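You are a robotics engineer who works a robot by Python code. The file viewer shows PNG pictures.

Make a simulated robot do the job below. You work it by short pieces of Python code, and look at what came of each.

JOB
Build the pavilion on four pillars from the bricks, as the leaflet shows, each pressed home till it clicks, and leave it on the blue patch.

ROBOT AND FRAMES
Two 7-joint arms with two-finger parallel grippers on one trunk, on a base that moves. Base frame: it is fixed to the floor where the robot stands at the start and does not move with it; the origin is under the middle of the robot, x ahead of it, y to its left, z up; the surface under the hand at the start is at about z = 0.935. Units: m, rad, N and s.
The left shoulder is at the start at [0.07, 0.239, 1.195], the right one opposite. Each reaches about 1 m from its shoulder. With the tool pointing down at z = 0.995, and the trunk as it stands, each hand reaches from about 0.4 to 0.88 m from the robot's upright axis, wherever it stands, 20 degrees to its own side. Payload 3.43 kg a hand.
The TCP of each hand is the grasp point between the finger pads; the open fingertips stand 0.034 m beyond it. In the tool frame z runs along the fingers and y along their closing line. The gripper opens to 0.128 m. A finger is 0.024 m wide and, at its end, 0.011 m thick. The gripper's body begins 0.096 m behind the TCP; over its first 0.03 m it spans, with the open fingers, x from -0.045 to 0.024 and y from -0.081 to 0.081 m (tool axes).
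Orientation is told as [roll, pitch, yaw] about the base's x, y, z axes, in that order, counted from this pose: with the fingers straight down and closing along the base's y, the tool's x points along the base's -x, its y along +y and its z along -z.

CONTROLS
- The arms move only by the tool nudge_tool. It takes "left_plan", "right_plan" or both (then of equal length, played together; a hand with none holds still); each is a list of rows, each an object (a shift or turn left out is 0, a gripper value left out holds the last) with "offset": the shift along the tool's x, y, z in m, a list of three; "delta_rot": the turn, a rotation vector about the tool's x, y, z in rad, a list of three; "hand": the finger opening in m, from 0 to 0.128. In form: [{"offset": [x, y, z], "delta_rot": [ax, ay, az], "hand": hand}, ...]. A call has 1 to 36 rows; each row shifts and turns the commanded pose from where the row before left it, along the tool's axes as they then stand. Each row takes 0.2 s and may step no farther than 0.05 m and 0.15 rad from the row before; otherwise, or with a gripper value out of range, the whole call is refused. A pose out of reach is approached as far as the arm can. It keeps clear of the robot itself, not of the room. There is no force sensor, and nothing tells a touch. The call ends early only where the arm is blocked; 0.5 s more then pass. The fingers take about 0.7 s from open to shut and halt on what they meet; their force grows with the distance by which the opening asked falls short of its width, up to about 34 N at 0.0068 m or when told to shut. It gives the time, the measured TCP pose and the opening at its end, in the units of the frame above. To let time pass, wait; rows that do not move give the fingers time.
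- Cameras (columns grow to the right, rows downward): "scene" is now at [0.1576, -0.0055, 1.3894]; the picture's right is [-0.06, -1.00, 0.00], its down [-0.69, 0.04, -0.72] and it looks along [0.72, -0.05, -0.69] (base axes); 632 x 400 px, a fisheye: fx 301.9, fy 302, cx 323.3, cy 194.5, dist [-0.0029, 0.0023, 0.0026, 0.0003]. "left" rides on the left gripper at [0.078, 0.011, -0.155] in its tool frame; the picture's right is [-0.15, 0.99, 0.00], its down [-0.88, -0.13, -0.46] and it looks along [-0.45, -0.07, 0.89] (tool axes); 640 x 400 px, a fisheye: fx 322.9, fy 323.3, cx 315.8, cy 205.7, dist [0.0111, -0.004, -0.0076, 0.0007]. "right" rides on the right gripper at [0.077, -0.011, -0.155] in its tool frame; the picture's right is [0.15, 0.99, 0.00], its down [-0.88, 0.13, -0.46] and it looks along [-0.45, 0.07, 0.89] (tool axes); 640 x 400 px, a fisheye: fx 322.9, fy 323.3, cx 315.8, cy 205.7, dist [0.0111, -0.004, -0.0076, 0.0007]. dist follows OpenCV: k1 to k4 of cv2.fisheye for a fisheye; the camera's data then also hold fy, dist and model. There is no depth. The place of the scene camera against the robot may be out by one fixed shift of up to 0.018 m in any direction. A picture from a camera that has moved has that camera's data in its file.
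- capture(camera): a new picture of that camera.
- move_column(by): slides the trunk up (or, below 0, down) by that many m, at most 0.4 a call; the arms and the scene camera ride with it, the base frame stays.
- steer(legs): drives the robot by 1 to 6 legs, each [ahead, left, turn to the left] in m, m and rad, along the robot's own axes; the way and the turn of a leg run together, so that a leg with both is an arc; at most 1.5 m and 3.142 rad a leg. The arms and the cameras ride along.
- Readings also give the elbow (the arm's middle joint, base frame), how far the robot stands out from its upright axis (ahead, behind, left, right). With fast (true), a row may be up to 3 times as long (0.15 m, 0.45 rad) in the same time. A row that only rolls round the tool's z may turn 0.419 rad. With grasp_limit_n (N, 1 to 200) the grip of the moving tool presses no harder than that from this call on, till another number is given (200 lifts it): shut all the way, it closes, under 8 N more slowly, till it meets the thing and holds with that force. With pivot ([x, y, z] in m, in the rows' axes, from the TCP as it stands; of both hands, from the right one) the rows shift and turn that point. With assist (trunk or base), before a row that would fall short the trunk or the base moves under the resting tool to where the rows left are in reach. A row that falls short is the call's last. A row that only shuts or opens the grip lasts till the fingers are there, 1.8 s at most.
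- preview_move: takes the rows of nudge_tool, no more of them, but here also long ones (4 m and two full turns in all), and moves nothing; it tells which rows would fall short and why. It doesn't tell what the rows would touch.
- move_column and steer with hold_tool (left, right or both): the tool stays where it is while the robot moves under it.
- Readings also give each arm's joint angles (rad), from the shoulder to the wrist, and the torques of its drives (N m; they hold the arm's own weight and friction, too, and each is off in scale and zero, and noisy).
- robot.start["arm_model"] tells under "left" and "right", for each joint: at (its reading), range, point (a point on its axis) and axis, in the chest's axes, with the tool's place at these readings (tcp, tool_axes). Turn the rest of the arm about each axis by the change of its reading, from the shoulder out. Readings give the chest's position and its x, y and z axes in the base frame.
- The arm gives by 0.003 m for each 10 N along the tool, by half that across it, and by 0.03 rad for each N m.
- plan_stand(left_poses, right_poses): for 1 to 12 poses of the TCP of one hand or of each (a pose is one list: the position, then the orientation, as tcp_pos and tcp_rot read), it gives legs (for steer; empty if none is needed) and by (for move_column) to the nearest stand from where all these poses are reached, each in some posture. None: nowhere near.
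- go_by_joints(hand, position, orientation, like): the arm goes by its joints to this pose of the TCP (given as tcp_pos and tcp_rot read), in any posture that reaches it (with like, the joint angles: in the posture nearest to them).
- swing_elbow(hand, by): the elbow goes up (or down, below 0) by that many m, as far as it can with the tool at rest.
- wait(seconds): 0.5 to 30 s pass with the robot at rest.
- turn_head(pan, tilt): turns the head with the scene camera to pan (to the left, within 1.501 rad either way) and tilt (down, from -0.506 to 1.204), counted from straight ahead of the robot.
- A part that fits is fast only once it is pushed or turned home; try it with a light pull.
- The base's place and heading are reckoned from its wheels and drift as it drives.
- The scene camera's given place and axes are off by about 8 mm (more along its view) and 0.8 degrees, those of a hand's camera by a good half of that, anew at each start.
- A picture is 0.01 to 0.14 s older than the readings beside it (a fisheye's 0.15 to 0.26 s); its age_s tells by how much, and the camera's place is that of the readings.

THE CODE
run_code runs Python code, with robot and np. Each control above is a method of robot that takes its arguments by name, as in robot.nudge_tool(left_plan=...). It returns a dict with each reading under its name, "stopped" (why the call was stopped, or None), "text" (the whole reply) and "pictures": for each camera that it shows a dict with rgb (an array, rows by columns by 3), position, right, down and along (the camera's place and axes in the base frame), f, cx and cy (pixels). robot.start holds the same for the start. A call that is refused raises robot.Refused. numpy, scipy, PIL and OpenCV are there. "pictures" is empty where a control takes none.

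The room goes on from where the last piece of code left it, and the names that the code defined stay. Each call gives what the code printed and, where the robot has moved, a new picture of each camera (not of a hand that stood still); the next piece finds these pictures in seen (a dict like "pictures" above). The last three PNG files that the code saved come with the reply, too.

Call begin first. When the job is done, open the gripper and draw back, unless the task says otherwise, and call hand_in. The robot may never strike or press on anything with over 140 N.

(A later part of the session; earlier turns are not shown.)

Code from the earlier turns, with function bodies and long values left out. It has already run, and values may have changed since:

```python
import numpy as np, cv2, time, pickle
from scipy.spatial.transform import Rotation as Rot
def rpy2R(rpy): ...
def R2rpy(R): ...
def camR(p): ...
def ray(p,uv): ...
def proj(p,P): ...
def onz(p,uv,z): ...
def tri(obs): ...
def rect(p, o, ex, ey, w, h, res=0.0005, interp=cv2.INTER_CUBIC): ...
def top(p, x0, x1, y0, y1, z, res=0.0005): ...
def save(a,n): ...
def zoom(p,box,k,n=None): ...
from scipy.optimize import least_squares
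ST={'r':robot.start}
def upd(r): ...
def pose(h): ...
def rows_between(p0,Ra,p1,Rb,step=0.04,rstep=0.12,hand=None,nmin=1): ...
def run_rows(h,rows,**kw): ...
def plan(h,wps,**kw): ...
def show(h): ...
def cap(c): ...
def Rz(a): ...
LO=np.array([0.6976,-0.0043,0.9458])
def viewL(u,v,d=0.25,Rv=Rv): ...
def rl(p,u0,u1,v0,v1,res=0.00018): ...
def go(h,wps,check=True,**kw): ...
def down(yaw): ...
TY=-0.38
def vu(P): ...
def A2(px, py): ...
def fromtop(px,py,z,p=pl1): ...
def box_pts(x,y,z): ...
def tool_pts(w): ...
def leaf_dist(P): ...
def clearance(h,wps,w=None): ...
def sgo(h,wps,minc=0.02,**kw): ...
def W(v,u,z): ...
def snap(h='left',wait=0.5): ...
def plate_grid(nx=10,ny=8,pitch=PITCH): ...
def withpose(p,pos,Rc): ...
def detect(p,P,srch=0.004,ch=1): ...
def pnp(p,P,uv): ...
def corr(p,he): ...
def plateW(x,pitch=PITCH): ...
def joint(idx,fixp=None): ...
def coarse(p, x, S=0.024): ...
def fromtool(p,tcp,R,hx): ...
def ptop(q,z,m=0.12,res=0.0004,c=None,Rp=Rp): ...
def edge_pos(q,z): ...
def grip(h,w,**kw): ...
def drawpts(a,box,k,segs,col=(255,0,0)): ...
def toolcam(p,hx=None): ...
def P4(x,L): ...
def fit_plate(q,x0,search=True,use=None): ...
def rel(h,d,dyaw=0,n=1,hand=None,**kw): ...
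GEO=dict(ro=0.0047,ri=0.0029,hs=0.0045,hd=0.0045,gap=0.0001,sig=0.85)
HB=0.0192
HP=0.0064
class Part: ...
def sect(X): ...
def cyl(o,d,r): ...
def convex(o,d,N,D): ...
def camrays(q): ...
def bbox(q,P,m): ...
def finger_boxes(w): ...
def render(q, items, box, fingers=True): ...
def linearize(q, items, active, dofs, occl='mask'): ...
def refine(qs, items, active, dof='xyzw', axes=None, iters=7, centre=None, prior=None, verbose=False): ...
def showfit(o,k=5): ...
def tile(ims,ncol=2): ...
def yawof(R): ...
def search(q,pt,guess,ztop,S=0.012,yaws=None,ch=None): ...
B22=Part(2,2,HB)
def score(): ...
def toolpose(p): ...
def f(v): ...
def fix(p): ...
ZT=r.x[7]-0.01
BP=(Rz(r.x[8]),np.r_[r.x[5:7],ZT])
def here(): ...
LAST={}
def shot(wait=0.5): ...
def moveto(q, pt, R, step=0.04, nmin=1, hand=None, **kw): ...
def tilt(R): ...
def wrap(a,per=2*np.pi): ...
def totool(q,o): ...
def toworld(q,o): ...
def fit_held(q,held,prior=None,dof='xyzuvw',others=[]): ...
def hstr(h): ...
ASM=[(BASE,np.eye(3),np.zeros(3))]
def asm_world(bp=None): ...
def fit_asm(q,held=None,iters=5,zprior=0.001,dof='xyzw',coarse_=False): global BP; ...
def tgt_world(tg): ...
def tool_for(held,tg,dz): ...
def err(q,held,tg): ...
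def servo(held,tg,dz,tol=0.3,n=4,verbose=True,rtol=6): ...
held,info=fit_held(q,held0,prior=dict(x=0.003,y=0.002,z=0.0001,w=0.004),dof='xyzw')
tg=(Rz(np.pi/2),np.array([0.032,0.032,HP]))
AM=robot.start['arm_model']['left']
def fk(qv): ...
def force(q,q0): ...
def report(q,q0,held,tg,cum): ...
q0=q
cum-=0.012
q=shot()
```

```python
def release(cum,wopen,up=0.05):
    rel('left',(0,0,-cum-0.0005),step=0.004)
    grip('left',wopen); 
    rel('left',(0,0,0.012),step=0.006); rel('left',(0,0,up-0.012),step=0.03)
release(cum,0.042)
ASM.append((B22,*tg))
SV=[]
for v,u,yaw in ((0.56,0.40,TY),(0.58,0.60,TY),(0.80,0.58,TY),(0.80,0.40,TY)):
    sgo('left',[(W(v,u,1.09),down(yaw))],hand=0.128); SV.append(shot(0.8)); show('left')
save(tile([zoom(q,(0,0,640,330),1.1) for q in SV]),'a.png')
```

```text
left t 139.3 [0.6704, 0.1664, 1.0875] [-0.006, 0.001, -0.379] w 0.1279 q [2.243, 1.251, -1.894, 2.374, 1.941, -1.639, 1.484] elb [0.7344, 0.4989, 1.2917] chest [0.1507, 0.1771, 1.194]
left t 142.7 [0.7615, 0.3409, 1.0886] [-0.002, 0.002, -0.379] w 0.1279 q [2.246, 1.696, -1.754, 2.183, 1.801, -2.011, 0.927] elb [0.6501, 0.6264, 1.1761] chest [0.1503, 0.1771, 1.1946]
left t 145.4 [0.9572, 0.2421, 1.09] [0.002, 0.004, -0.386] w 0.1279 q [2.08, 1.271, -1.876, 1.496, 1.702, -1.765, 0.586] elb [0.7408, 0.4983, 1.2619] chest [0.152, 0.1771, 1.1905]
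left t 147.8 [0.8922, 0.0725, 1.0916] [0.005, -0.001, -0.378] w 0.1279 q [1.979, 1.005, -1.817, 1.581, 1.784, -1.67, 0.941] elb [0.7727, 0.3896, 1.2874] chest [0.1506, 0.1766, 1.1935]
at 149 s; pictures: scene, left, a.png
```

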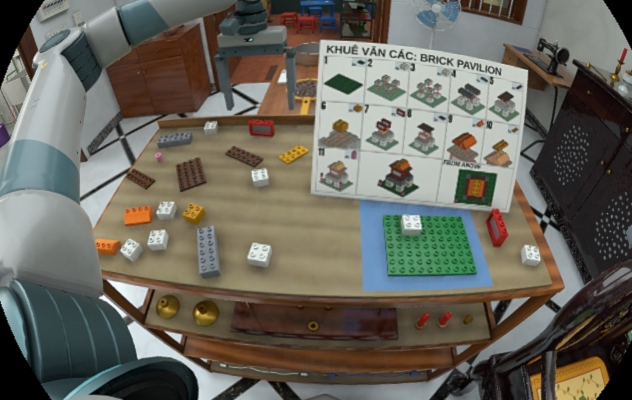

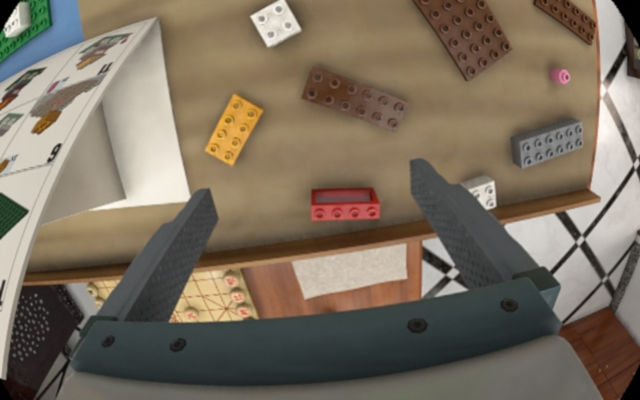

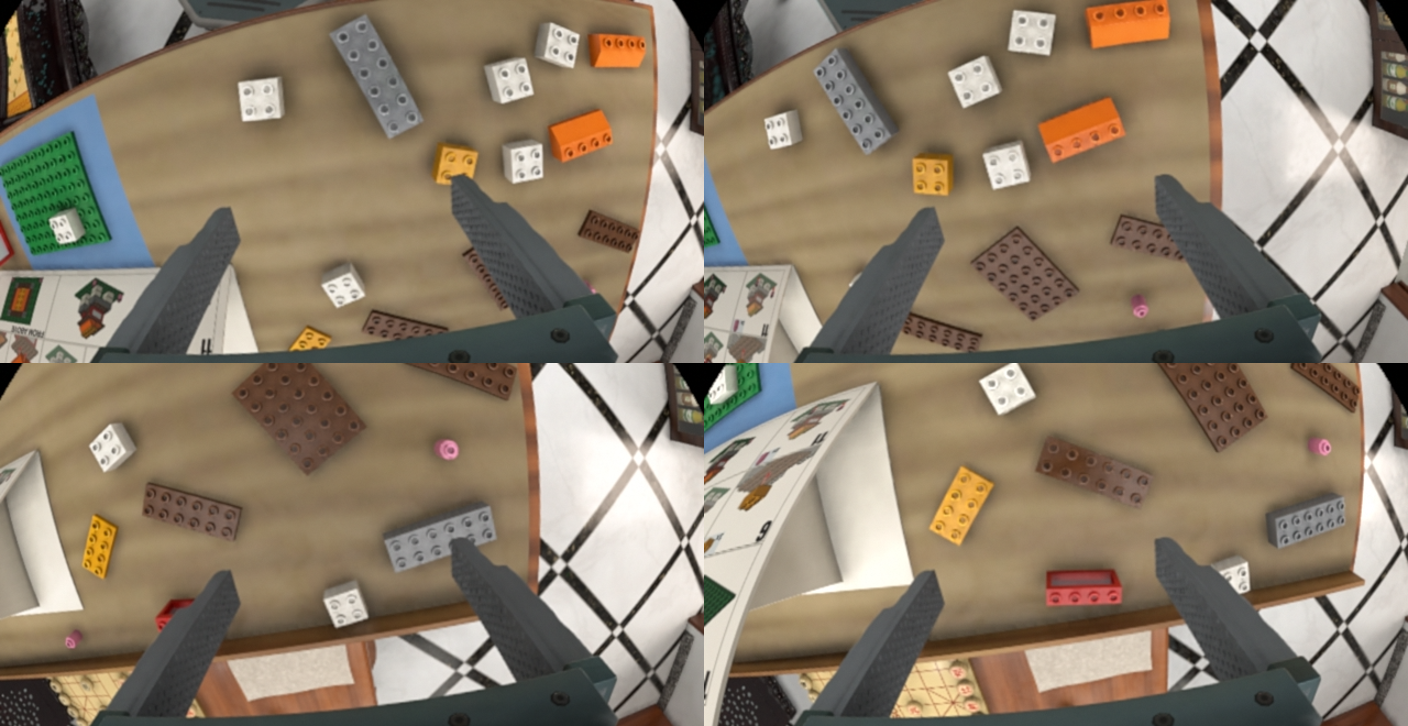

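```python
B26=Part(2,6,HB); P26=Part(2,6,HP); P46=Part(4,6,HP); P24=Part(2,4,HP); SL=Part(4,2,HB,'slope'); WIN=Part(4,1,0.032,'window'); PINK=Part(1,1,HB,'round')
def px(k,x,y): return SV[k],((x-704*(k%2))/1.1,(y-363*(k//2))/1.1)
spec={'w_c':(B22,px(0,262,101)),'g_near':(B26,px(0,377,77)),'w_b':(B22,px(1,976,82)),'w_e':(B22,px(1,1032,32)),'w_a':(B22,px(1,1007,166)),'y22':(B22,px(1,932,177)),
'or1':(SL,px(1,1083,130)),'or2':(SL,px(1,1128,20)),'w_mid':(B22,px(0,343,288)),'b46':(P46,px(1,1025,273)),'b26b':(P26,px(3,1094,471)),'y24':(P24,px(3,962,506)),'w_far':(B22,px(2,346,608)),'g_far':(B26,px(3,1310,521)),
'win_far':(WIN,px(3,1084,596)),'pink1':(PINK,px(2,449,450)),'b26a':(P26,px(0,610,231))}
LOOSE={}; ims=[]
for n,(pt_,(q,uv)) in spec.items():
    zt=ZT+pt_.H+GEO['hs']; g=onz(q,uv,zt)[0]
    R,t,s=search(q,pt_,g,zt,S=0.012 if pt_.kind=='slope' else 0.007)
    if pt_.kind=='slope':
        best=None
        for R_,t_ in ((R,t),(R@Rz(np.pi),t+R@np.array([0,0.016,0]))):
            it,info=refine(q,[(pt_,R_,t_)],[0],dof='xyw',iters=4)
            if best is None or info['rms']<best[1]['rms']: best=(it,info)
        it,info=best
    else: it,info=refine(q,[(pt_,R,t)],[0],dof='xyw' if pt_.kind!='round' else 'xy',iters=5)
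    LOOSE[n]=it[0]; print(n,round(s,2),it[0][2][:2],vu(it[0][2]),round(yawof(it[0][1]),3),round(info['rms'],1)); ims.append(showfit(info['out'][0],1.5))
save(tile(ims,4),'a.png')
```

```text
w_c 0.62 [0.5902 0.1365] [0.4975 0.3457] 1.095 6.4
g_near 0.67 [0.6226 0.2251] [0.4947 0.44  ] 1.56 5.4
w_b 0.69 [0.6735 0.3264] [0.5044 0.5529] 1.408 6.7
w_e 0.76 [0.6637 0.3851] [0.4736 0.6038] 0.904 6.9
w_a 0.5 [0.7466 0.3111] [0.578  0.5658] 1.277 5.4
y22 0.55 [0.7188 0.2502] [0.5748 0.499 ] 0.946 5.1
or1 0.48 [0.7513 0.3797] [0.5569 0.6313] -1.704 4.3
or2 0.7 [0.6928 0.4557] [0.4744 0.6801] 1.254 4.6
w_mid 0.42 [0.779  0.1027] [0.6854 0.3843] 1.529 4.9
b46 0.25 [0.8522 0.2632] [0.6938 0.5605] 1.728 11.3
b26b 0.29 [0.8758 0.1302] [0.765  0.4458] 2.273 5.6
y24 0.47 [0.8418 0.0164] [0.7757 0.3274] 0.48 6.1
w_far 0.37 [1.0244 0.2049] [0.8753 0.5703] 1.38 5.7
g_far 0.61 [1.0113 0.3105] [0.824  0.6634] 2.958 5.6
win_far 0.45 [0.959  0.0719] [0.864  0.4225] 1.073 5.9
pink1 0.56 [0.9437 0.3481] [0.7473 0.6733] 0.0 5.3
b26a 0.41 [0.8758 0.3839] [0.6709 0.6813] 2.359 11.3
at 149 s; pictures: a.png
```

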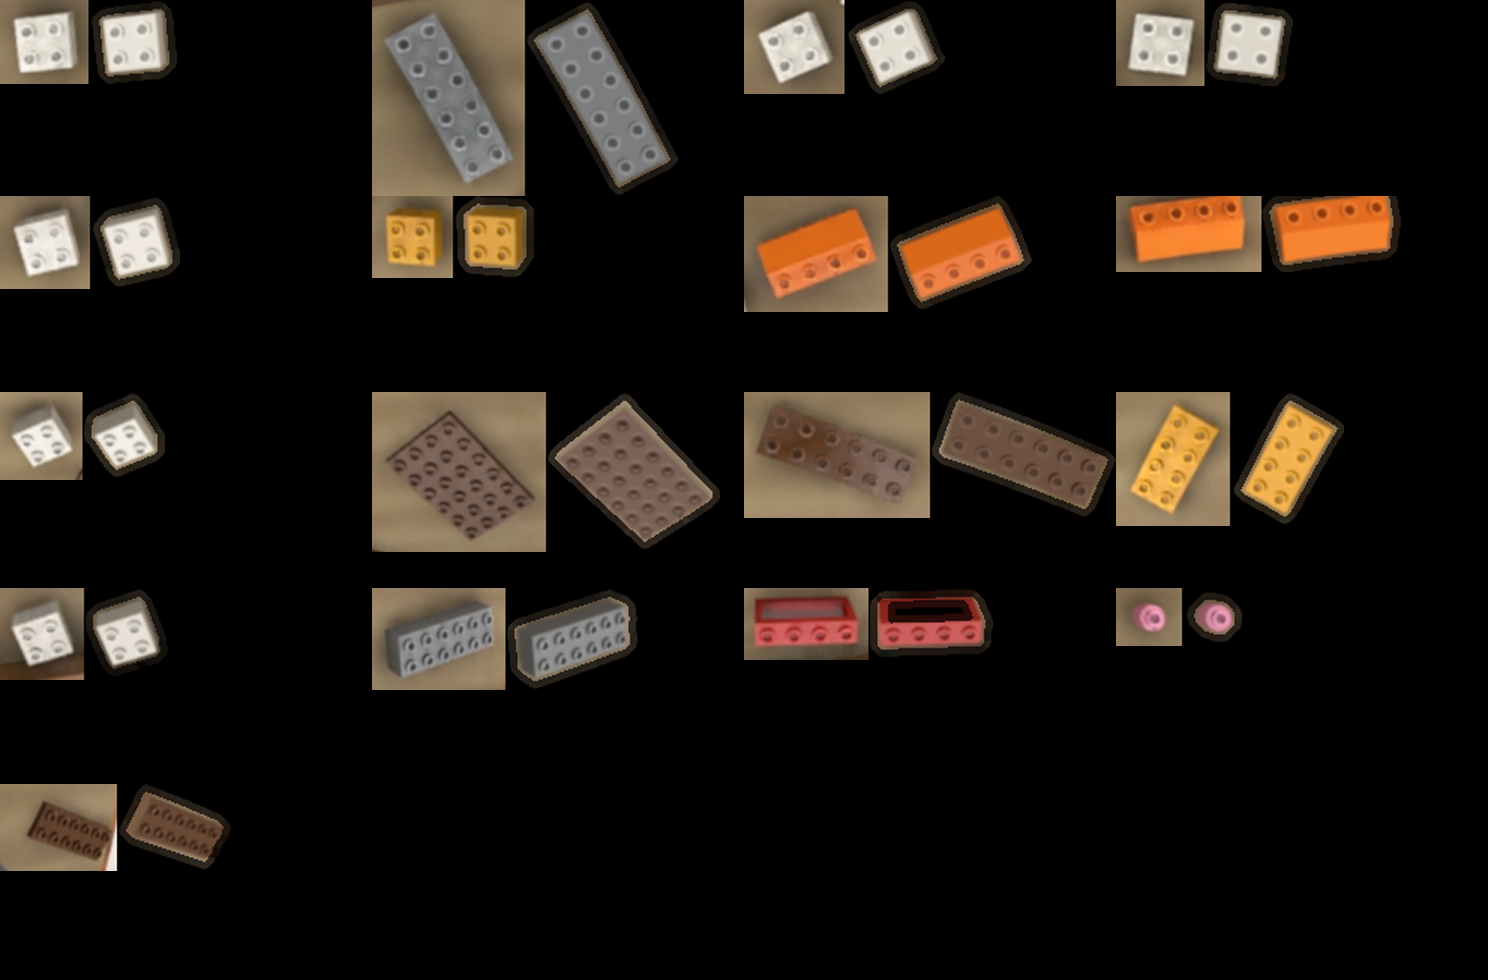

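```python
sc=seen['scene']
def f(v):
    o=v[:3]; yaw,tl=v[3:5]; w,h=0.425,0.3056
    ex=np.array([np.sin(yaw),-np.cos(yaw),0]); n=np.array([np.cos(yaw),np.sin(yaw),0]); up=n*np.sin(tl)+np.array([0,0,np.cos(tl)])
    s2=withpose(sc,sc['position']+v[5:8],camR(sc))
    r=[proj(SV[3],o)-(160,17),proj(SV[0],o)-(211,240),proj(q0,o)-(531,240),proj(q0,o+ex*w)-(76,261),proj(SV[3],o+up*h)-(5,378),
       proj(s2,o)-(311,194),proj(s2,o+ex*w)-(508,211),proj(s2,o+ex*w+up*h)-(526,68),proj(s2,o+up*h)-(320,40),v[5:8]/0.01]
    return np.concatenate(r)
r=least_squares(f,[*LO,-0.45,0.49,0,0,0],loss='soft_l1'); print(r.x,r.fun.round(1))
LO=r.x[:3]; yaw,tl=r.x[3:5]
Lex=np.array([np.sin(yaw),-np.cos(yaw),0]); Ln=np.array([np.cos(yaw),np.sin(yaw),0]); Lup=Ln*np.sin(tl)+np.array([0,0,np.cos(tl)]); Lnorm=-Ln*np.cos(tl)+np.array([0,0,np.sin(tl)])
print('BL',vu(LO),'TL',vu(LO+Lup*.3056),(LO+Lup*.3056)[2])
def finger_gap(name,c,gy,w):
    # least distance in plan between the fingers and the other loose parts
    Rg=down(gy); pts=np.array([[x,s*(w/2+y),0] for s in(-1,1) for x in np.linspace(-.012,.012,5) for y in (0,0.006,0.0115)])@Rg.T+np.r_[c[:2],0]
    best=(9,'')
    for n,(p_,R,t) in LOOSE.items():
        if n==name: continue
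        l=np.abs(((pts-t)@R)[:,:2])-np.array(p_.half()); d=np.linalg.norm(np.maximum(l,0),axis=1).min()
        best=min(best,(round(float(d),4),n))
    return best
def zsafe(): 
    return max(1.06,ZT+max(t[2]+p_.H for p_,R,t in ASM)+0.004+0.034+0.03+0.03)
def travel(pt,Rt,z=None,hand=None):
    p,R=pose('left'); z=zsafe() if z is None else z
    wps=[]
    if p[2]<z-0.005: wps.append((np.r_[p[:2],z],R))
    z1=max(z,pt[2]); a=np.r_[p[:2],max(z,p[2])]; b=np.r_[pt[:2],z1]
    va,vb=vu(a),vu(b)
    if (va[1]-0.33)*(vb[1]-0.33)<0 and max(va[0],vb[0])>0.6:
        Rm=R@Rot.from_rotvec(Rot.from_matrix(R.T@Rt).as_rotvec()*0.5).as_matrix(); wps.append((W(0.55,0.36,z1),Rm))
    wps.append((b,Rt))
    if pt[2]<z1: wps.append((pt,Rt))
    r=sgo('left',wps,hand=hand)
    if r is None or r['stopped']: raise RuntimeError('travel failed')
    return r
def pick(name,gy,wopen,tip=0.008,off=(0,0),hover=0.018,research=False):
    # gy: wanted gripper yaw (snapped to the part's axes); off: grasp point in the part's frame
    o=LOOSE[name]; pt_=o[0]
    def goal(o,z): 
        y=gy if pt_.kind=='round' else gy+wrap(yawof(o[1])-gy,np.pi/2)
        return np.r_[(o[2]+o[1]@np.r_[off,0])[:2],z],down(y)
    g,Rg=goal(o,ZT+pt_.H+0.004+0.034+hover); print('finger gap',finger_gap(name,g,tilt(Rg)[2],wopen))
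    travel(g,Rg,hand=wopen)
    q=shot(0.8)
    dof='xyz' if pt_.kind=='round' else 'xyzw'
    if research:
        R,t,s=search(q,pt_,o[2],ZT+pt_.H+0.004,S=0.007,yaws=yawof(o[1])+np.arange(-0.12,0.12,0.01)); o=(pt_,R,t)
    it,info=refine(q,[(pt_,o[1],np.r_[o[2][:2],ZT])],[0],dof=dof,prior={'z':0.001},iters=10); o=it[0]
    print('seen',(o[2]*1000).round(1),round(yawof(o[1]),3),'rms',round(info['rms'],1),'moved',((o[2]-LOOSE[name][2])*1000).round(1)); LOOSE[name]=o
    if info['rms']>9.5: save(showfit(info['out'][0],3),'fit.png'); raise RuntimeError('poor fit')
    moveto(q,*goal(o,ZT+0.034+tip),step=0.012)
    for i in range(3):
        q=shot(); it,info=refine(q,[(pt_,o[1],np.r_[o[2][:2],ZT])],[0],dof=dof,prior={'z':0.0006}); o=it[0]
        g,Rg=goal(o,o[2][2]+0.034+tip); d=(g-q['pt'])*1000; dr=Rot.from_matrix(Rg@q['Rt'].T).as_rotvec()*1000
        print('at grasp',d.round(1),dr.round(0),'rms',round(info['rms'],1))
        if i==2 or (np.abs(d[:2]).max()<1.0 and abs(d[2])<min(1.0,tip*0.4) and np.abs(dr).max()<8): break
        moveto(q,g,Rg)
    LOOSE[name]=o; LAST['held0']=totool(q,o); LAST['pickq']=q
    return info
def close_lift(name,lift=0.035):
    h0=LAST['held0']; grip('left',0.0); rel('left',(0,0,lift),step=0.012); q=shot()
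    rnd=h0[0].kind=='round'
    h,info=fit_held(q,h0,prior=dict(x=0.003,y=0.003,z=0.0002,w=0.01),dof='xyz' if rnd else 'xyzw')
    h6,i6=fit_held(q,h,prior=dict(x=0.003,y=0.003,z=0.003,u=0.02,v=0.05,w=0.01),dof='xyz' if rnd else 'xyzuvw')
    print('w',q['w'],'before:',hstr(h0),'| after:',hstr(h),'rms',round(info['rms'],1),'| free:',hstr(h6))
    LAST['held']=h; LOOSE.pop(name,None); return h,info
def approach(held,t_local,gyaw,dz0=0.03,dz=0.0065,sym=np.pi/2,yaw_local=None):
    # choose the target's turn so that the gripper's yaw is near gyaw (relative to the plate)
    y=yawof(down(gyaw)@held[1]); y=y-wrap(y,np.pi/2) if held[0].kind!='round' else y
    if yaw_local is not None: assert abs(wrap(y-yaw_local,sym))<0.01,(y,yaw_local)
    tg=(Rz(y),np.array(t_local,float))
    pt,Rt=tool_for(held,tg,dz0); travel(pt,Rt)
    q=shot(0.8); info=fit_asm(q,held,iters=8); print('hover',[x.round(1) for x in err(q,held,tg)],'rms',round(info['rms'],1))
    if info['rms']>9 or np.abs(err(q,held,tg)[0][:2]).max()>5: save(showfit(info['out'][0],3),'fit.png'); raise RuntimeError('check the fit')
    h,_=fit_held(q,held,prior=dict(x=0.003,y=0.003,z=0.0001,w=0.005),dof='xyz' if held[0].kind=='round' else 'xyzw'); print('in hand change',((h[2]-held[2])*1000).round(2))
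    moveto(q,*tool_for(held,tg,dz+0.001),step=0.01)
    q,info=servo(held,tg,dz,tol=0.4)
    LAST.update(tg=tg,q0=q,cum=err(q,held,tg)[0][2]/1000,held=held); return info
def press(to,quiet=False):
    # command the part's bottom to 'to' (m, relative to home)
    d=LAST['cum']-to; rel('left',(0,0,-d),step=0.002); LAST['cum']=to
    q=shot(); return report(q,LAST['q0'],LAST['held'],LAST['tg'],to)
def finish(wopen,up=0.05):
    release(LAST['cum'],wopen,up); ASM.append((LAST['held'][0],*LAST['tg']))
for n in ('w_c','w_mid','w_b','w_a','w_e','w_far','y22'):
    y=yawof(LOOSE[n][1]); print(n,[(round(y+k*np.pi/2,2),finger_gap(n,LOOSE[n][2],y+k*np.pi/2,0.046)) for k in (-1,-2)])
```

```text
[ 0.7053  0.0152  0.9463 -0.4368  0.5221  0.0101  0.0077 -0.0033] [-1.7 -0.2  0.5 -1.5 -2.4 -5.   4.  -0.1 -0.2  4.8 -0.2 -0.7 -1.4  0.4  0.4  1.3  0.2 -0.9  1.   0.8 -0.3]
BL [0.6493 0.2758] TL [0.8015 0.2671] 1.211220182511574
w_c [(np.float64(-0.48), (0.0368, 'g_near')), (np.float64(-2.05), (0.0477, 'g_near'))]
w_mid [(np.float64(-0.04), (0.0384, 'y24')), (np.float64(-1.61), (0.0151, 'b26b'))]
w_b [(np.float64(-0.16), (0.001, 'w_e')), (np.float64(-1.73), (0.0228, 'w_a'))]
w_a [(np.float64(-0.29), (0.0008, 'or1')), (np.float64(-1.86), (0.0213, 'or1'))]
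w_e [(np.float64(-0.67), (0.0077, 'or2')), (np.float64(-2.24), (0.0133, 'w_b'))]
w_far [(np.float64(-0.19), (0.0195, 'g_far')), (np.float64(-1.76), (0.0413, 'g_far'))]
y22 [(np.float64(-0.63), (0.014, 'w_a')), (np.float64(-2.2), (0.0241, 'g_near'))]
at 149 s; pictures: none, as the robot has not moved
```

```python
pick('w_c',-0.48,0.05); held,info=close_lift('w_c')
info=approach(held,(0.032,-0.032,HP),0.0)
press(0.001); 
```

```text
finger gap (0.035, 'g_near')
PREVIEW: left hand would fall short: row 8, 9, 10 (row 8: joint 4 at its end (1 is at the shoulder); short by 0.013 m and 0.0 rad; the last pose is in reach with the trunk moved by -0.1 m; with assist the robot looks for a place from which the rows are in reach)
Traceback (most recent call last):
  File "code37", line 2, in <module>
    pick('w_c',-0.48,0.05); held,info=close_lift('w_c')
    ~~~~^^^^^^^^^^^^^^^^^^
  File "code36", line 45, in pick
    travel(g,Rg,hand=wopen)
    ~~~~~~^^^^^^^^^^^^^^^^^
  File "code36", line 36, in travel
    if r is None or r['stopped']: raise RuntimeError('travel failed')
                                  ^^^^^^^^^^^^^^^^^^^^^^^^^^^^^^^^^^^
RuntimeError: travel failed
at 149 s; pictures: scene
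```

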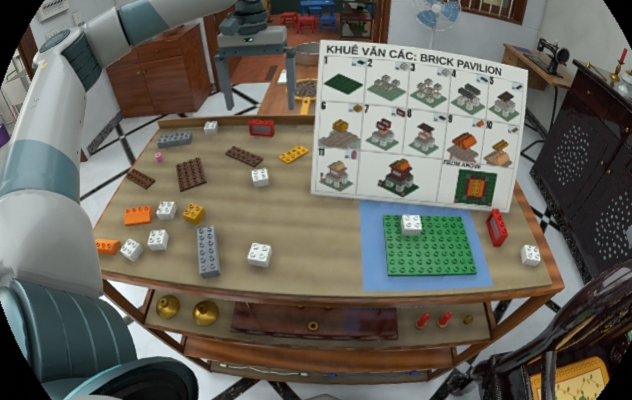

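```python
sgo('left',[(W(0.68,0.42,1.12),down(TY))])
r=upd(robot.steer(legs=[[-0.0465,-0.0185,0]])); print(r['robot x, y, heading'],r['stopped'])
q=shot(0.8)
for n in ('w_c','g_near','w_mid','w_a','w_b'):
    o=LOOSE[n]; R,t,s=search(q,o[0],o[2],ZT+HB+0.004,S=0.007,yaws=yawof(o[1])+np.arange(-0.1,0.1,0.01))
    it,info=refine(q,[(o[0],R,t)],[0],dof='xyw'); print(n,((it[0][2]-o[2])*1000).round(1),round(yawof(it[0][1])-yawof(o[1]),3),round(info['rms'],1))
```

```text
[0.1018, 0.1975, -0.754] None
w_c [0.2 1.1 0. ] -0.0 6.7
g_near [0.1 0.7 0. ] 0.008 6.1
w_mid [-0.1  1.2  0. ] -0.001 5.0
w_a [ 0.7 -0.6  0. ] -0.003 5.9
w_b [ 0.9 -0.6  0. ] -0.0 6.0
at 153 s; pictures: scene, right, left
```

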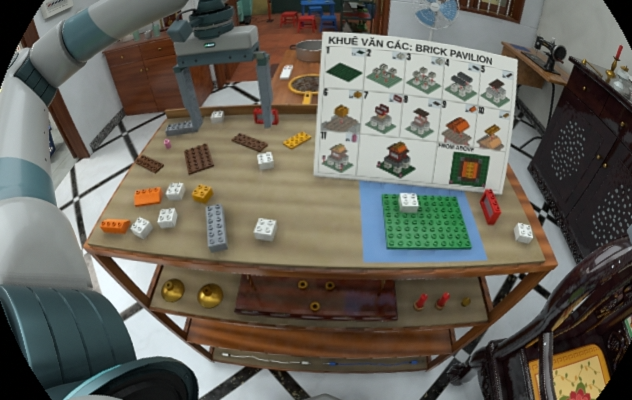

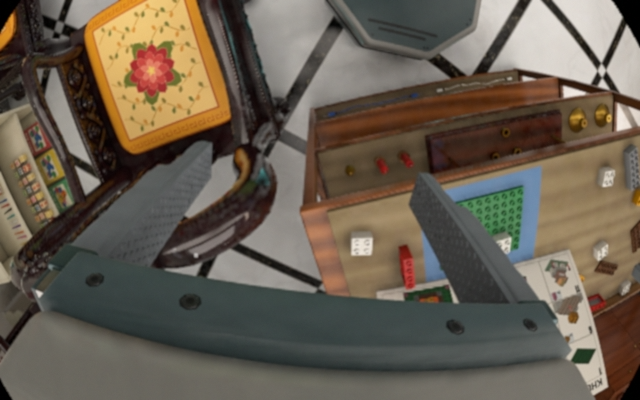

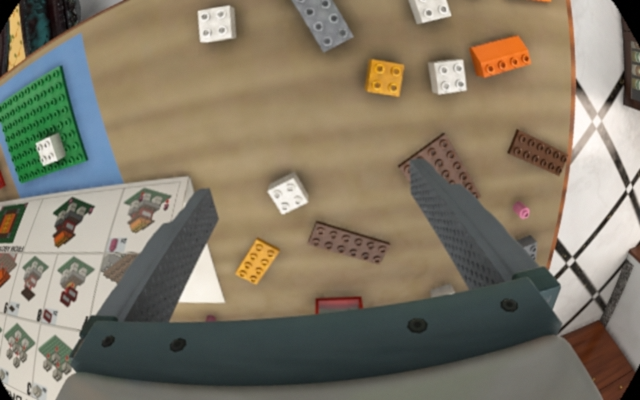

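```python
pick('w_c',-0.48,0.05); held,info=close_lift('w_c')
info=approach(held,(0.032,-0.032,HP),0.0)
press(0.001); 
```

```text
finger gap (0.035, 'g_near')
seen [590.5 136.6 945. ] 1.096 rms 6.7 moved [0.3 0.1 0.8]
at grasp [0.3 1.7 1.9] [-0. -2. -2.] rms 8.6
at grasp [-0.  -0.  -0.7] [ 1.  5. -2.] rms 7.2
at grasp [-0.1  0.4  0.5] [-1. -3. -1.] rms 7.4
w 0.0305 before: held t(mm) [ 0.13  0.29 41.5 ] rpy [-0.0033 -0.0005  1.5696] | after: held t(mm) [ 0.18  0.23 41.32] rpy [-0.0033 -0.0005  1.5687] rms 10.9 | free: held t(mm) [ 0.17  0.5  40.89] rpy [-0.0159 -0.013   1.572 ]
hover [array([-2.2,  1.1, 31.7]), array([-3.6, -1.8, -5.3])] rms 6.6
in hand change [-0.02  0.12 -0.05]
err mm [0.76 1.75 6.96] mrad [-3.4 -2.4 -4.9] plate [ 523.9 -149.7  944.6] -0.3648 rms 6.7
err mm [0.58 0.14 6.24] mrad [ 7.4 -1.5  3.9] plate [ 523.5 -150.1  945. ] -0.3652 rms 6.6
err mm [-0.35  0.18  6.56] mrad [-1.3 -1.7  3.3] plate [ 523.5 -150.3  944. ] -0.365 rms 7.0
cmd 1.0 e [-0.37 -0.02  3.91] er [-1. -4.  3.] slip [-0.05  0.11 -0.27] F [1.2 1.1 6.6] w 0.0305 plate [ 523.4 -150.   943.1] -0.3651
at 172 s; pictures: scene, left
```

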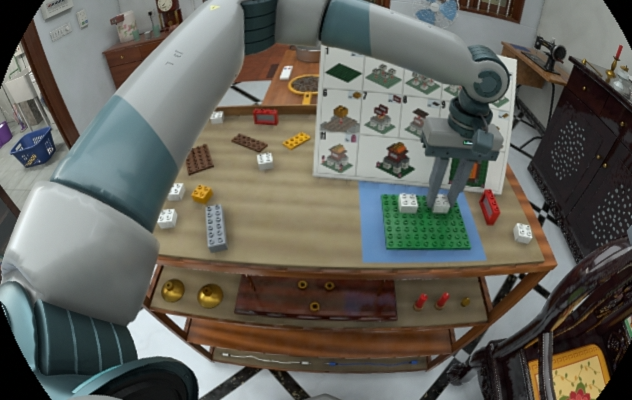

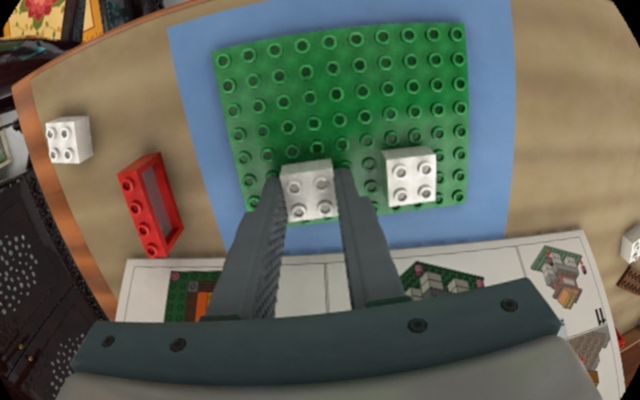

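```python
press(-0.005); e,h=press(-0.010)
```

```text
cmd -5.0 e [-0.36 -0.05  0.79] er [-0. -3.  3.] slip [-0.14  0.12 -0.24] F [ 1.1  2.3 13.8] w 0.0305 plate [ 523.3 -149.8  944.7] -0.3652
cmd -10.0 e [-0.36 -0.06  0.75] er [-1. -3.  3.] slip [-0.2   0.11 -0.15] F [ 1.5  3.2 24.5] w 0.0305 plate [ 523.3 -149.8  944.6] -0.3652
at 175 s; pictures: scene, left
```

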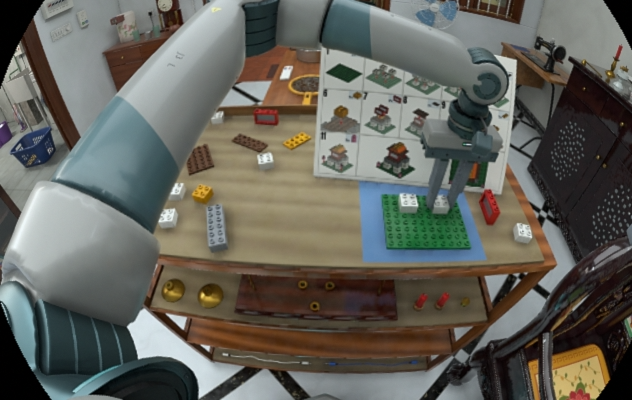

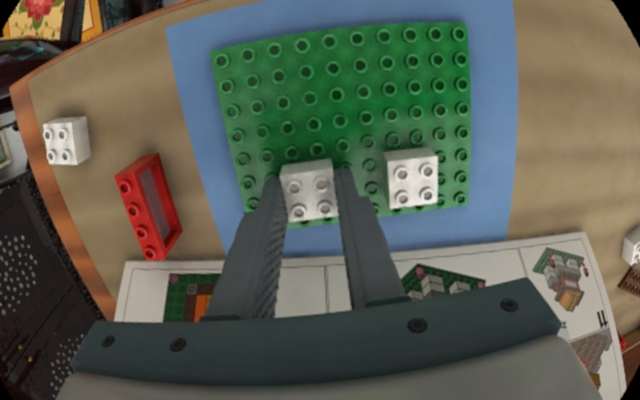

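```python
finish(0.042)
def seatgap(q,h,tg):
    # height over home if the part is taken to be centred on its studs (free of the depth error along the line of sight)
    o=toworld(q,h); R,t=tgt_world(tg); d=o[2]+[0,0,h[0].H]-q['position']; e=o[2]-t
    s=d[:2]/-d[2]; return float((e[2]+e[:2]@s/(s@s))*1000)
def press_home(depth=-0.010,need=2.6):
    e1,_=press(0.001); e2,h=press(depth); g=seatgap(LAST['q'],h,LAST['tg'])
    print('travel %.2f gap %.2f'%(e1[2]-e2[2],g))
    return e1[2]-e2[2]>need and e2[2]<1.3 and abs(g)<0.9
def do(name,gy,wopen,t_local,gyaw,wrel,depth=-0.010,**kw):
    print('==',name); pick(name,gy,wopen,**kw); held,info=close_lift(name)
    approach(held,t_local,gyaw)
    if press_home(depth): finish(wrel); return True
    raise RuntimeError('not home')
do('w_mid',-0.04,0.05,(-0.032,-0.032,HP),0.0,0.042)
do('w_b',-1.73,0.048,(-0.032,0.032,HP),0.0,0.042)
```

```text
== w_mid
finger gap (0.0369, 'y24')
seen [777.9 104.7 944.5] 1.528 rms 7.1 moved [-1.1  2.   0.3]
at grasp [ 0.9 -0.9 -0.1] [ 0.  3. -2.] rms 8.1
at grasp [0.4 0.7 0.2] [-1.  2. -3.] rms 6.9
at grasp [0.5 0.7 0.1] [-1.  2. -3.] rms 6.6
w 0.0303 before: held t(mm) [-0.35  0.67 41.9 ] rpy [0.002  0.0007 1.5678] | after: held t(mm) [-0.34  0.2  41.83] rpy [0.002  0.0007 1.5675] rms 10.0 | free: held t(mm) [-0.41  0.4  41.66] rpy [-0.0078 -0.0097  1.5714]
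hover [array([-2. ,  3.5, 30.8]), array([ 2.7,  3.6, -8.6])] rms 7.1
in hand change [-0.01  0.06 -0.14]
err mm [ 1.08 -0.69  7.16] mrad [-2.9 -0.1 -0.8] plate [ 522.6 -151.1  944.1] -0.3645 rms 7.4
err mm [0.72 0.05 7.14] mrad [-1.  -2.5 -0.1] plate [ 522.6 -151.1  944.1] -0.3651 rms 6.9
err mm [-0.11  0.15  6.61] mrad [-1.2 -1.2 -0.1] plate [ 522.6 -150.9  943.7] -0.3648 rms 7.6
cmd 1.0 e [0.01 0.9  4.67] er [-4.  0. -1.] slip [ 0.09  0.06 -0.49] F [ 1.2 -0.3 10.2] w 0.0303 plate [ 522.6 -150.7  944.3] -0.3621
cmd -10.0 e [-0.14 -0.06 -0.3 ] er [-2. -2.  4.] slip [-0.09  0.07 -0.78] F [ 0.5  2.6 24.7] w 0.0303 plate [ 523.6 -150.1  944.3] -0.3661
travel 4.97 gap 0.35
== w_b
finger gap (0.0218, 'w_a')
seen [673.7 326.  944.9] 1.406 rms 8.2 moved [ 0.2 -0.4  0.7]
at grasp [-0.2 -0.6  1.4] [ 2. -6. -2.] rms 9.4
at grasp [0.3 0.2 0.4] [5. 1. 1.] rms 7.4
at grasp [ 0.1  0.4 -0.5] [-3.  5.  0.] rms 7.9
w 0.0302 before: held t(mm) [ 0.25 -0.12 42.5 ] rpy [ 0.0042  0.0035 -3.1414] | after: held t(mm) [ 0.1   0.28 42.33] rpy [0.0042 0.0035 3.1389] rms 11.4 | free: held t(mm) [ 0.2   0.2  41.92] rpy [0.0108 0.0073 3.1367]
hover [array([ 1.6,  0.4, 27.4]), array([ 2.1,  2.7, -4.4])] rms 7.3
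in hand change [-0.02 -0.01 -0.06]
err mm [0.38 0.12 8.23] mrad [ 4.4 -3.   3.4] plate [ 521.6 -149.8  944.1] -0.3665 rms 7.1
err mm [-0.04  0.7   6.4 ] mrad [-4.3 -3.5  3.3] plate [ 522.3 -150.3  943.5] -0.3669 rms 7.2
err mm [-0.88 -0.73  6.76] mrad [-2.5  4.2 -5.1] plate [ 521.9 -150.5  944.4] -0.3682 rms 8.0
err mm [-0.21  0.22  5.95] mrad [ 7.2 -1.3  3.2] plate [ 523.4 -150.2  944.4] -0.3676 rms 7.9
cmd 1.0 e [-0.37  0.19  3.83] er [ 7. -3.  4.] slip [-0.16 -0.04  0.09] F [ 1.1 -0.   4.5] w 0.0302 plate [ 522.7 -150.4  944.1] -0.3689
cmd -10.0 e [-0.32  0.21  0.69] er [3. 1. 3.] slip [-0.18 -0.02 -0.21] F [-0.6  3.1 24.8] w 0.0302 plate [ 523.  -149.9  944.1] -0.369
travel 3.14 gap 0.51
at 234 s; pictures: scene, left
```

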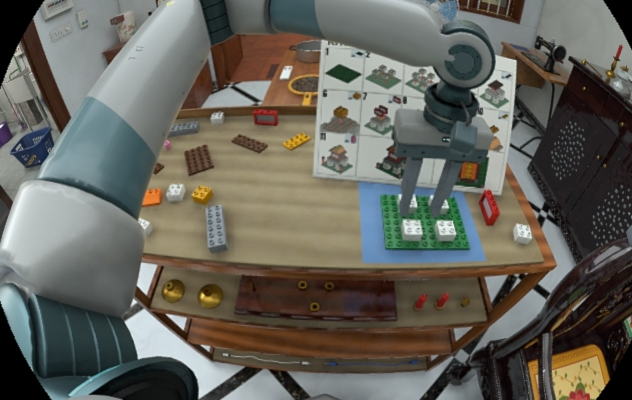

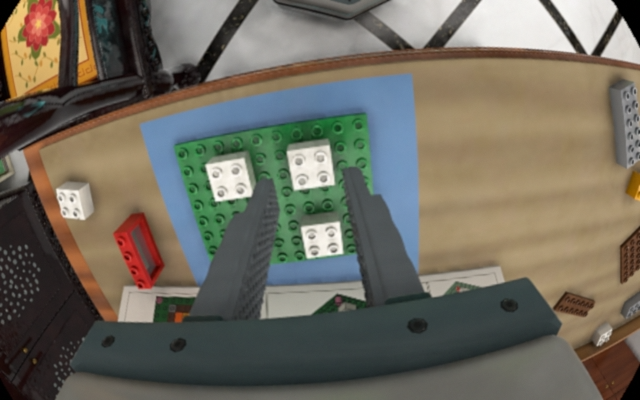

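```python
def verify(idx,views,show_=True):
    res={k:[] for k in idx}; ims=[]
    for (v,u,z,rpy) in views:
        if sgo('left',[(W(v,u,z),rpy2R(rpy))],hand=0.128) is None: continue
        q=shot(0.8); info=fit_asm(q,iters=8); items=asm_world(); ims.append(showfit(info['out'][0],2.5))
        for k in idx:
            it,inf=refine(q,items,[k],dof='z',iters=5)
            res[k].append(None if inf is None else (round(inf['tot'][0]*1000,2),round(inf['sd'][0]*1000,2)))
    for k in idx: print(k,(ASM[k][2]*1000).round(1),[None if r is None else (float(r[0]),float(r[1])) for r in res[k]])
    if show_: save(tile(ims,1),'a.png')
verify([1,2,3,4],[(0.525,0.058,1.04,[0,-0.45,TY]),(0.52,0.058,1.04,[0,-0.45,TY-1.57])])
```

```text
1 [32.  32.   6.4] [(-0.05, 0.02), (0.0, 0.02)]
2 [ 32.  -32.    6.4] [(-0.16, 0.02), (-0.01, 0.03)]
3 [-32.  -32.    6.4] [(0.04, 0.02), (-0.0, 0.03)]
4 [-32.   32.    6.4] [(0.02, 0.02), (0.08, 0.03)]
at 240 s; pictures: scene, left, a.png
```

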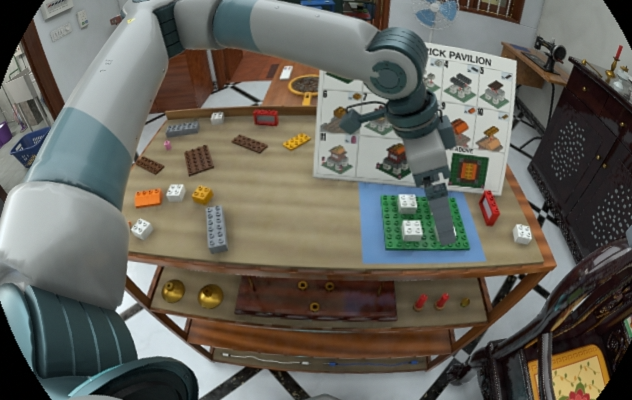

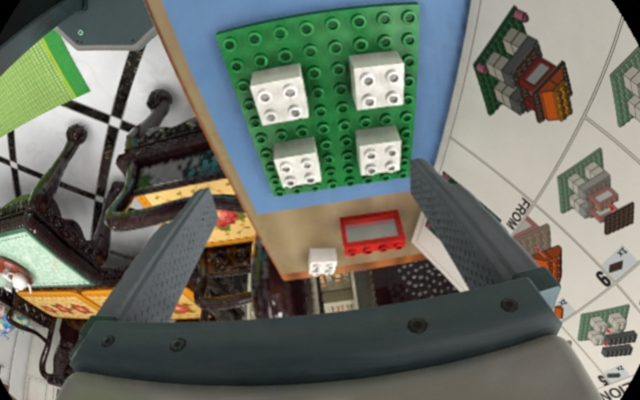

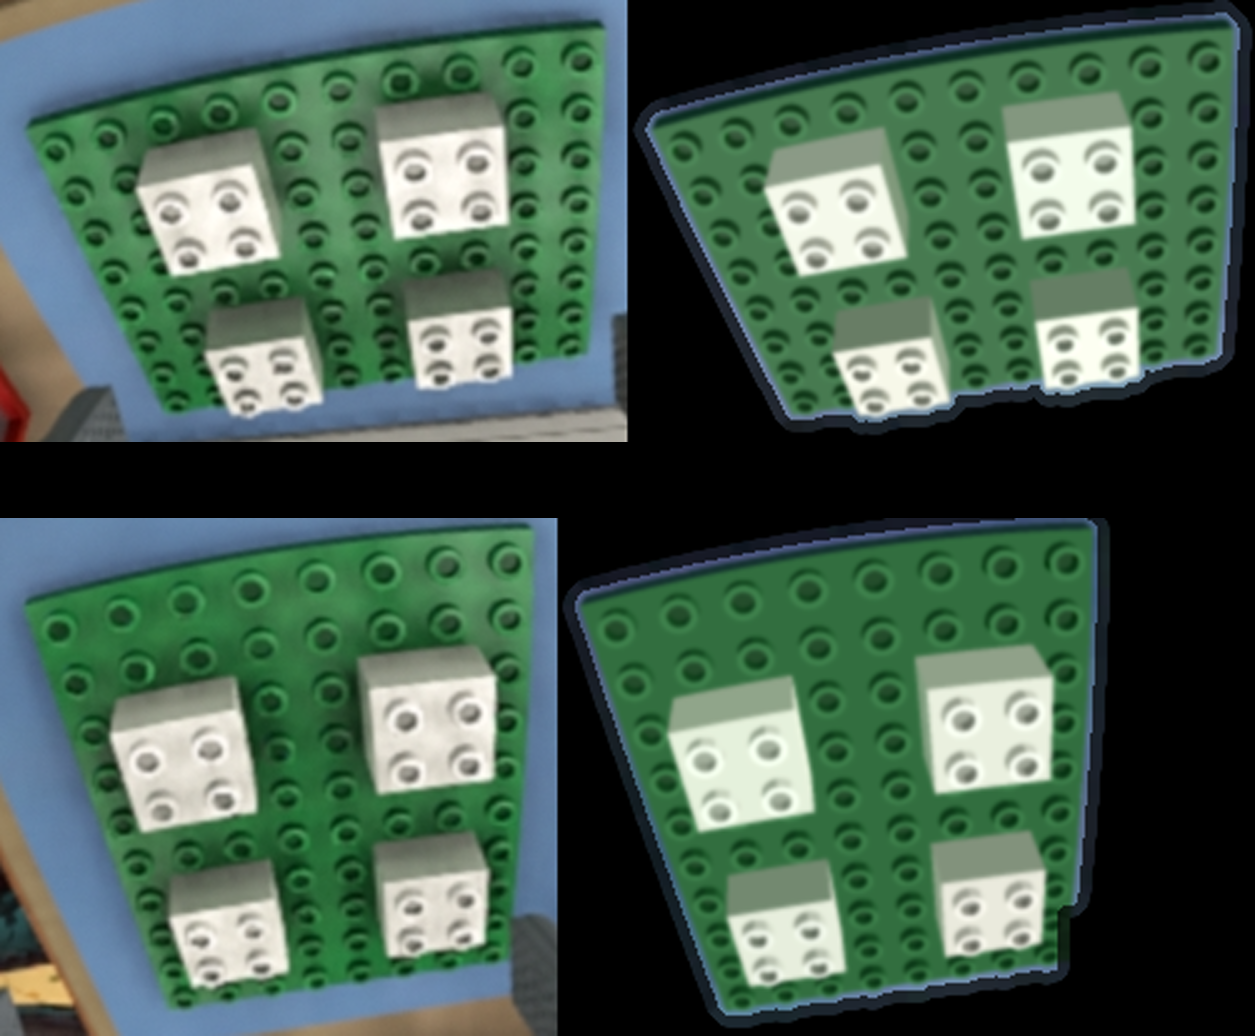

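```python
q=LAST['q']
for n,pt_,uv in (('w_r',B22,(321,268)),('win_r',WIN,(374,247))):
    zt=ZT+pt_.H+0.004; g=onz(q,uv,zt)[0]; print(g)
    best=None
    qq=LAST['q0']; R,t,s=search(qq,pt_,g,zt,S=0.007)
    it,info=refine([q,qq],[(pt_,R,t)],[0],dof='xyw',iters=10); LOOSE[n]=it[0]; print(n,s,it[0][2],vu(it[0][2]),yawof(it[0][1]),info['rms'])
save(tile([showfit(o,4) for o in info['out']],1),'a.png')
Z2=HP+HB
do('w_a',-1.86,0.048,(0.032,0.032,Z2),0.0,0.042)
do('w_e',-2.24,0.048,(0.032,-0.032,Z2),0.0,0.042)
```

```text
[ 0.4182 -0.3245  0.9674]
w_r 0.37815645 [ 0.4161 -0.3315  0.9442] [ 0.5093 -0.1535] 0.9600450896374043 14.207965291029986
[ 0.4948 -0.2957  0.9802]
win_r 0.4610285 [ 0.4984 -0.3011  0.9442] [ 0.5745 -0.0948] 2.7601665332701266 8.925832902008182
== w_a
finger gap (0.0211, 'or1')
seen [746.1 310.3 945.6] 1.272 rms 7.1 moved [-0.5 -0.8  1.4]
at grasp [ 1.6 -0.   0.6] [-0. -2. -6.] rms 8.2
at grasp [-1.2 -0.7  0.8] [-1. -3.  3.] rms 8.3
at grasp [ 0.8  0.2 -0.3] [2. 5. 6.] rms 8.6
w 0.0306 before: held t(mm) [ 0.44  0.48 42.31] rpy [ 0.0053 -0.0005 -3.136 ] | after: held t(mm) [ 0.43  0.23 42.27] rpy [ 0.0053 -0.0005  3.1352] rms 11.5 | free: held t(mm) [ 0.42  0.23 42.19] rpy [0.0046 0.003  3.1347]
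hover [array([ 1.9, -1.5, 28.7]), array([ 1.5,  1.8, -0.2])] rms 7.0
in hand change [-0.06 -0.   -0.02]
err mm [-0.28  0.88  7.9 ] mrad [ 1.3  1.1 -0.4] plate [ 524.  -149.7  944.4] -0.3677 rms 8.1
err mm [-0.54 -0.36  6.07] mrad [2.4 0.9 0.3] plate [ 523.5 -149.   945. ] -0.3681 rms 7.5
err mm [0.12 0.3  7.33] mrad [-5.7 -7.5 -0.2] plate [ 524.  -149.6  944.5] -0.3679 rms 7.7
cmd 1.0 e [0.64 0.19 4.94] er [-6. -8. -0.] slip [-0.04  0.02 -0.53] F [ 1.  -0.3  9.4] w 0.0306 plate [ 524.7 -149.9  944.2] -0.3684
cmd -10.0 e [ 0.92 -0.    3.99] er [-9. -9. -1.] slip [ 0.35  0.01 -1.03] F [ 0.3  2.  32.5] w 0.0306 plate [ 524.3 -149.4  942.7] -0.3678
travel 0.95 gap 6.18
Traceback (most recent call last):
  File "code43", line 10, in <module>
    do('w_a',-1.86,0.048,(0.032,0.032,Z2),0.0,0.042)
    ~~^^^^^^^^^^^^^^^^^^^^^^^^^^^^^^^^^^^^^^^^^^^^^^
  File "code41", line 15, in do
    raise RuntimeError('not home')
RuntimeError: not home
at 264 s; pictures: scene, left, a.png
```

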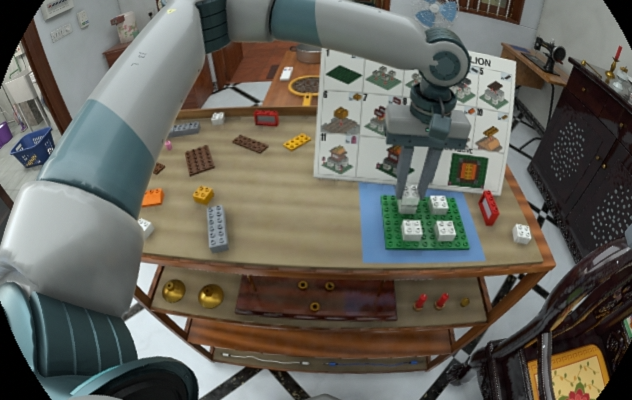

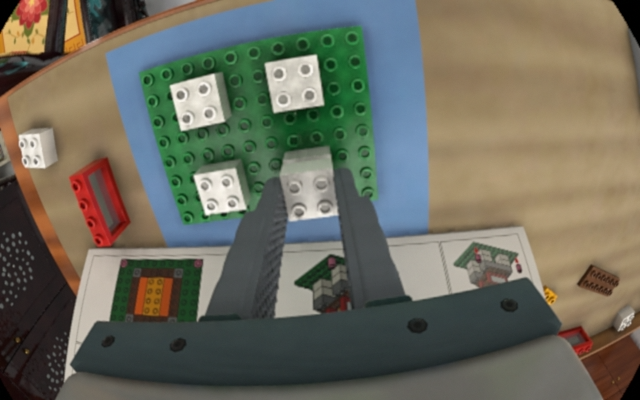

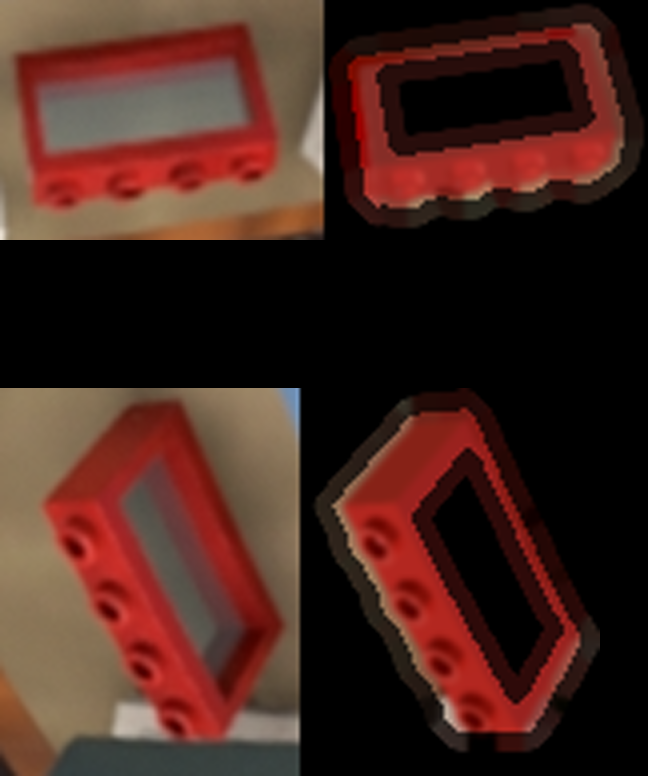

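```python
def los(q,h,dz):
    cam=q['Rt'].T@(q['position']-q['pt']); d=h[2]+h[1][:,2]*h[0].H-cam
    return (h[0],h[1],h[2]+d/d[2]*dz)
def step_to(q,held,tg,dz,rot=False,gain=1.0):
    e,er=err(q,held,tg); d=BP[0]@np.r_[-e[:2]*gain/1000,0 if dz is None else dz-e[2]/1000]
    Rn=q['Rt']
    if rot:
        rv=np.where(np.abs(er)>(4,4,3),-er*0.8,0)/1000; dR=Rot.from_rotvec(BP[0]@rv).as_matrix(); Rn=dR@q['Rt']
        d=d+q['Rt']@held[2]-Rn@held[2]
    moveto(q,q['pt']+d,Rn,step=0.004)
def meas(held,tg,tag=''):
    q=shot(); info=fit_asm(q,held); e,er=err(q,held,tg)
    print(' ',tag,'e',e.round(2),'mrad',er.round(0),'rms',round(info['rms'],1)); return q,e,er
def lat(e,er,held):
    L=max(held[0].nx,held[0].ny)*8-8
    return np.hypot(e[0],e[1])+(0 if held[0].kind=='round' else max(0,abs(er[2])-1.5)*L/1000)
def descend(held,tg,q,levels=(0.014,0.011,0.008,0.0058),tol=0.45,touch=0.002):
    for attempt in range(4):
        for i,dz in enumerate(levels):
            step_to(q,held,tg,dz,rot=i<len(levels)-1); q,e,er=meas(held,tg,'at %.1f'%(dz*1000))
        for i in range(4):
            if lat(e,er,held)<tol: break
            step_to(q,held,tg,None,gain=0.8,rot=abs(er[2])>5); q,e,er=meas(held,tg,'trim')
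        LAST.update(tg=tg,q0=q,held=held); step_to(q,held,tg,touch,gain=0.5); LAST['cum']=touch
        q,e,er=meas(held,tg,'touch'); print('  F',force(q,LAST['q0']).round(1))
        if lat(e,er,held)<0.65: return e
        rel('left',(0,0,0.012-touch),step=0.004); q,e,er=meas(held,tg,'again'); levels=(0.0085,0.0058)
    raise RuntimeError('cannot align')
def press_home(e1,depth=-0.010,need=2.6):
    e2,h=press(depth); g=seatgap(LAST['q'],h,LAST['tg'])
    print('travel %.2f gap %.2f'%(e1[2]-e2[2],g))
    return e1[2]-e2[2]>need and e2[2]<1.3 and abs(g)<0.9
rel('left',(0,0,0.025),step=0.005); q=shot(); tg=LAST['tg']
h,info=fit_held(q,LAST['held'],prior=dict(x=0.003,y=0.003,z=0.0001,w=0.005),dof='xyzw'); print(hstr(LAST['held']),hstr(h))
held=los(q,h,0.0004); fit_asm(q,held)
e1=descend(held,tg,q,levels=(0.011,0.008,0.0058)); ok=press_home(e1); print(ok)
```

```text
held t(mm) [ 0.43  0.23 42.27] rpy [ 0.0053 -0.0005  3.1352] held t(mm) [-0.14  0.04 42.2 ] rpy [ 0.0053 -0.0005  3.1358]
  at 11.0 e [0.1  0.04 8.43] mrad [-3. -0.  6.] rms 22.1
  at 8.0 e [ 0.1  -0.07  4.48] mrad [-2. -0.  4.] rms 18.1
  at 5.8 e [ 0.75 -0.23 11.77] mrad [-2.  0.  3.] rms 21.5
  trim e [-0.28  0.16  5.29] mrad [-2. -0.  6.] rms 19.2
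  touch e [ 0.13 -0.16  2.56] mrad [-3. -0.  3.] rms 16.6
  F [-0.4  0.2  2.1]
cmd -10.0 e [ 0.72 -0.26 -0.97] er [-6. -4.  1.] slip [ 1.35  0.22 -2.44] F [-0.2  0.7  7. ] w 0.0306 plate [ 522.7 -148.5  944.1] -0.3777
travel 3.52 gap 0.12
True
at 273 s; pictures: scene
```

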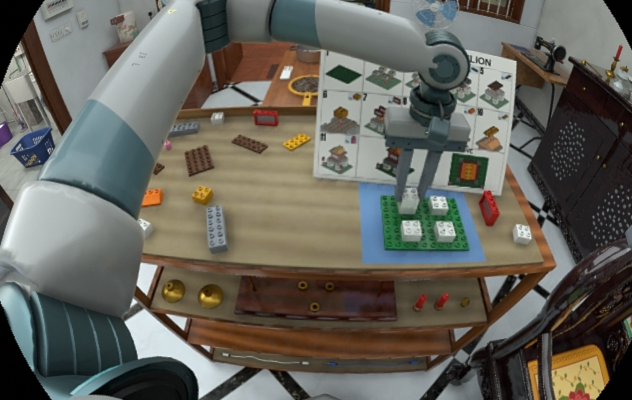

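```python
q=shot(); print(q['pt'],q['w'])
info=fit_asm(q,held,dof='xyzuvw',zprior=0.005,iters=10); print(BP[1]*1000,Rot.from_matrix(BP[0]).as_euler('xyz'),err(q,held,tg),info['rms'])
h,inf2=fit_held(q,held,prior=dict(x=0.003,y=0.003,z=0.003,u=0.02,v=0.05,w=0.01)); print(hstr(held),hstr(h))
save(zoom(q,(100,0,460,260),3.5),'a.png'); save(showfit(info['out'][0],2.5),'b.png')
```

```text
[ 0.5644 -0.1309  1.0113] 0.0306
[ 522.6989 -148.5589  943.9813] [-0.0011  0.0007 -0.3778] (array([ 0.7022, -0.2542, -0.8089]), array([-5.0636, -4.8138,  0.889 ])) 7.23910133907148
held t(mm) [-0.32  0.   42.6 ] rpy [ 0.0053 -0.0005  3.1358] held t(mm) [ 0.99  0.23 40.35] rpy [ 0.0074 -0.0146  3.1372]
at 274 s; pictures: scene, a.png, b.png
```

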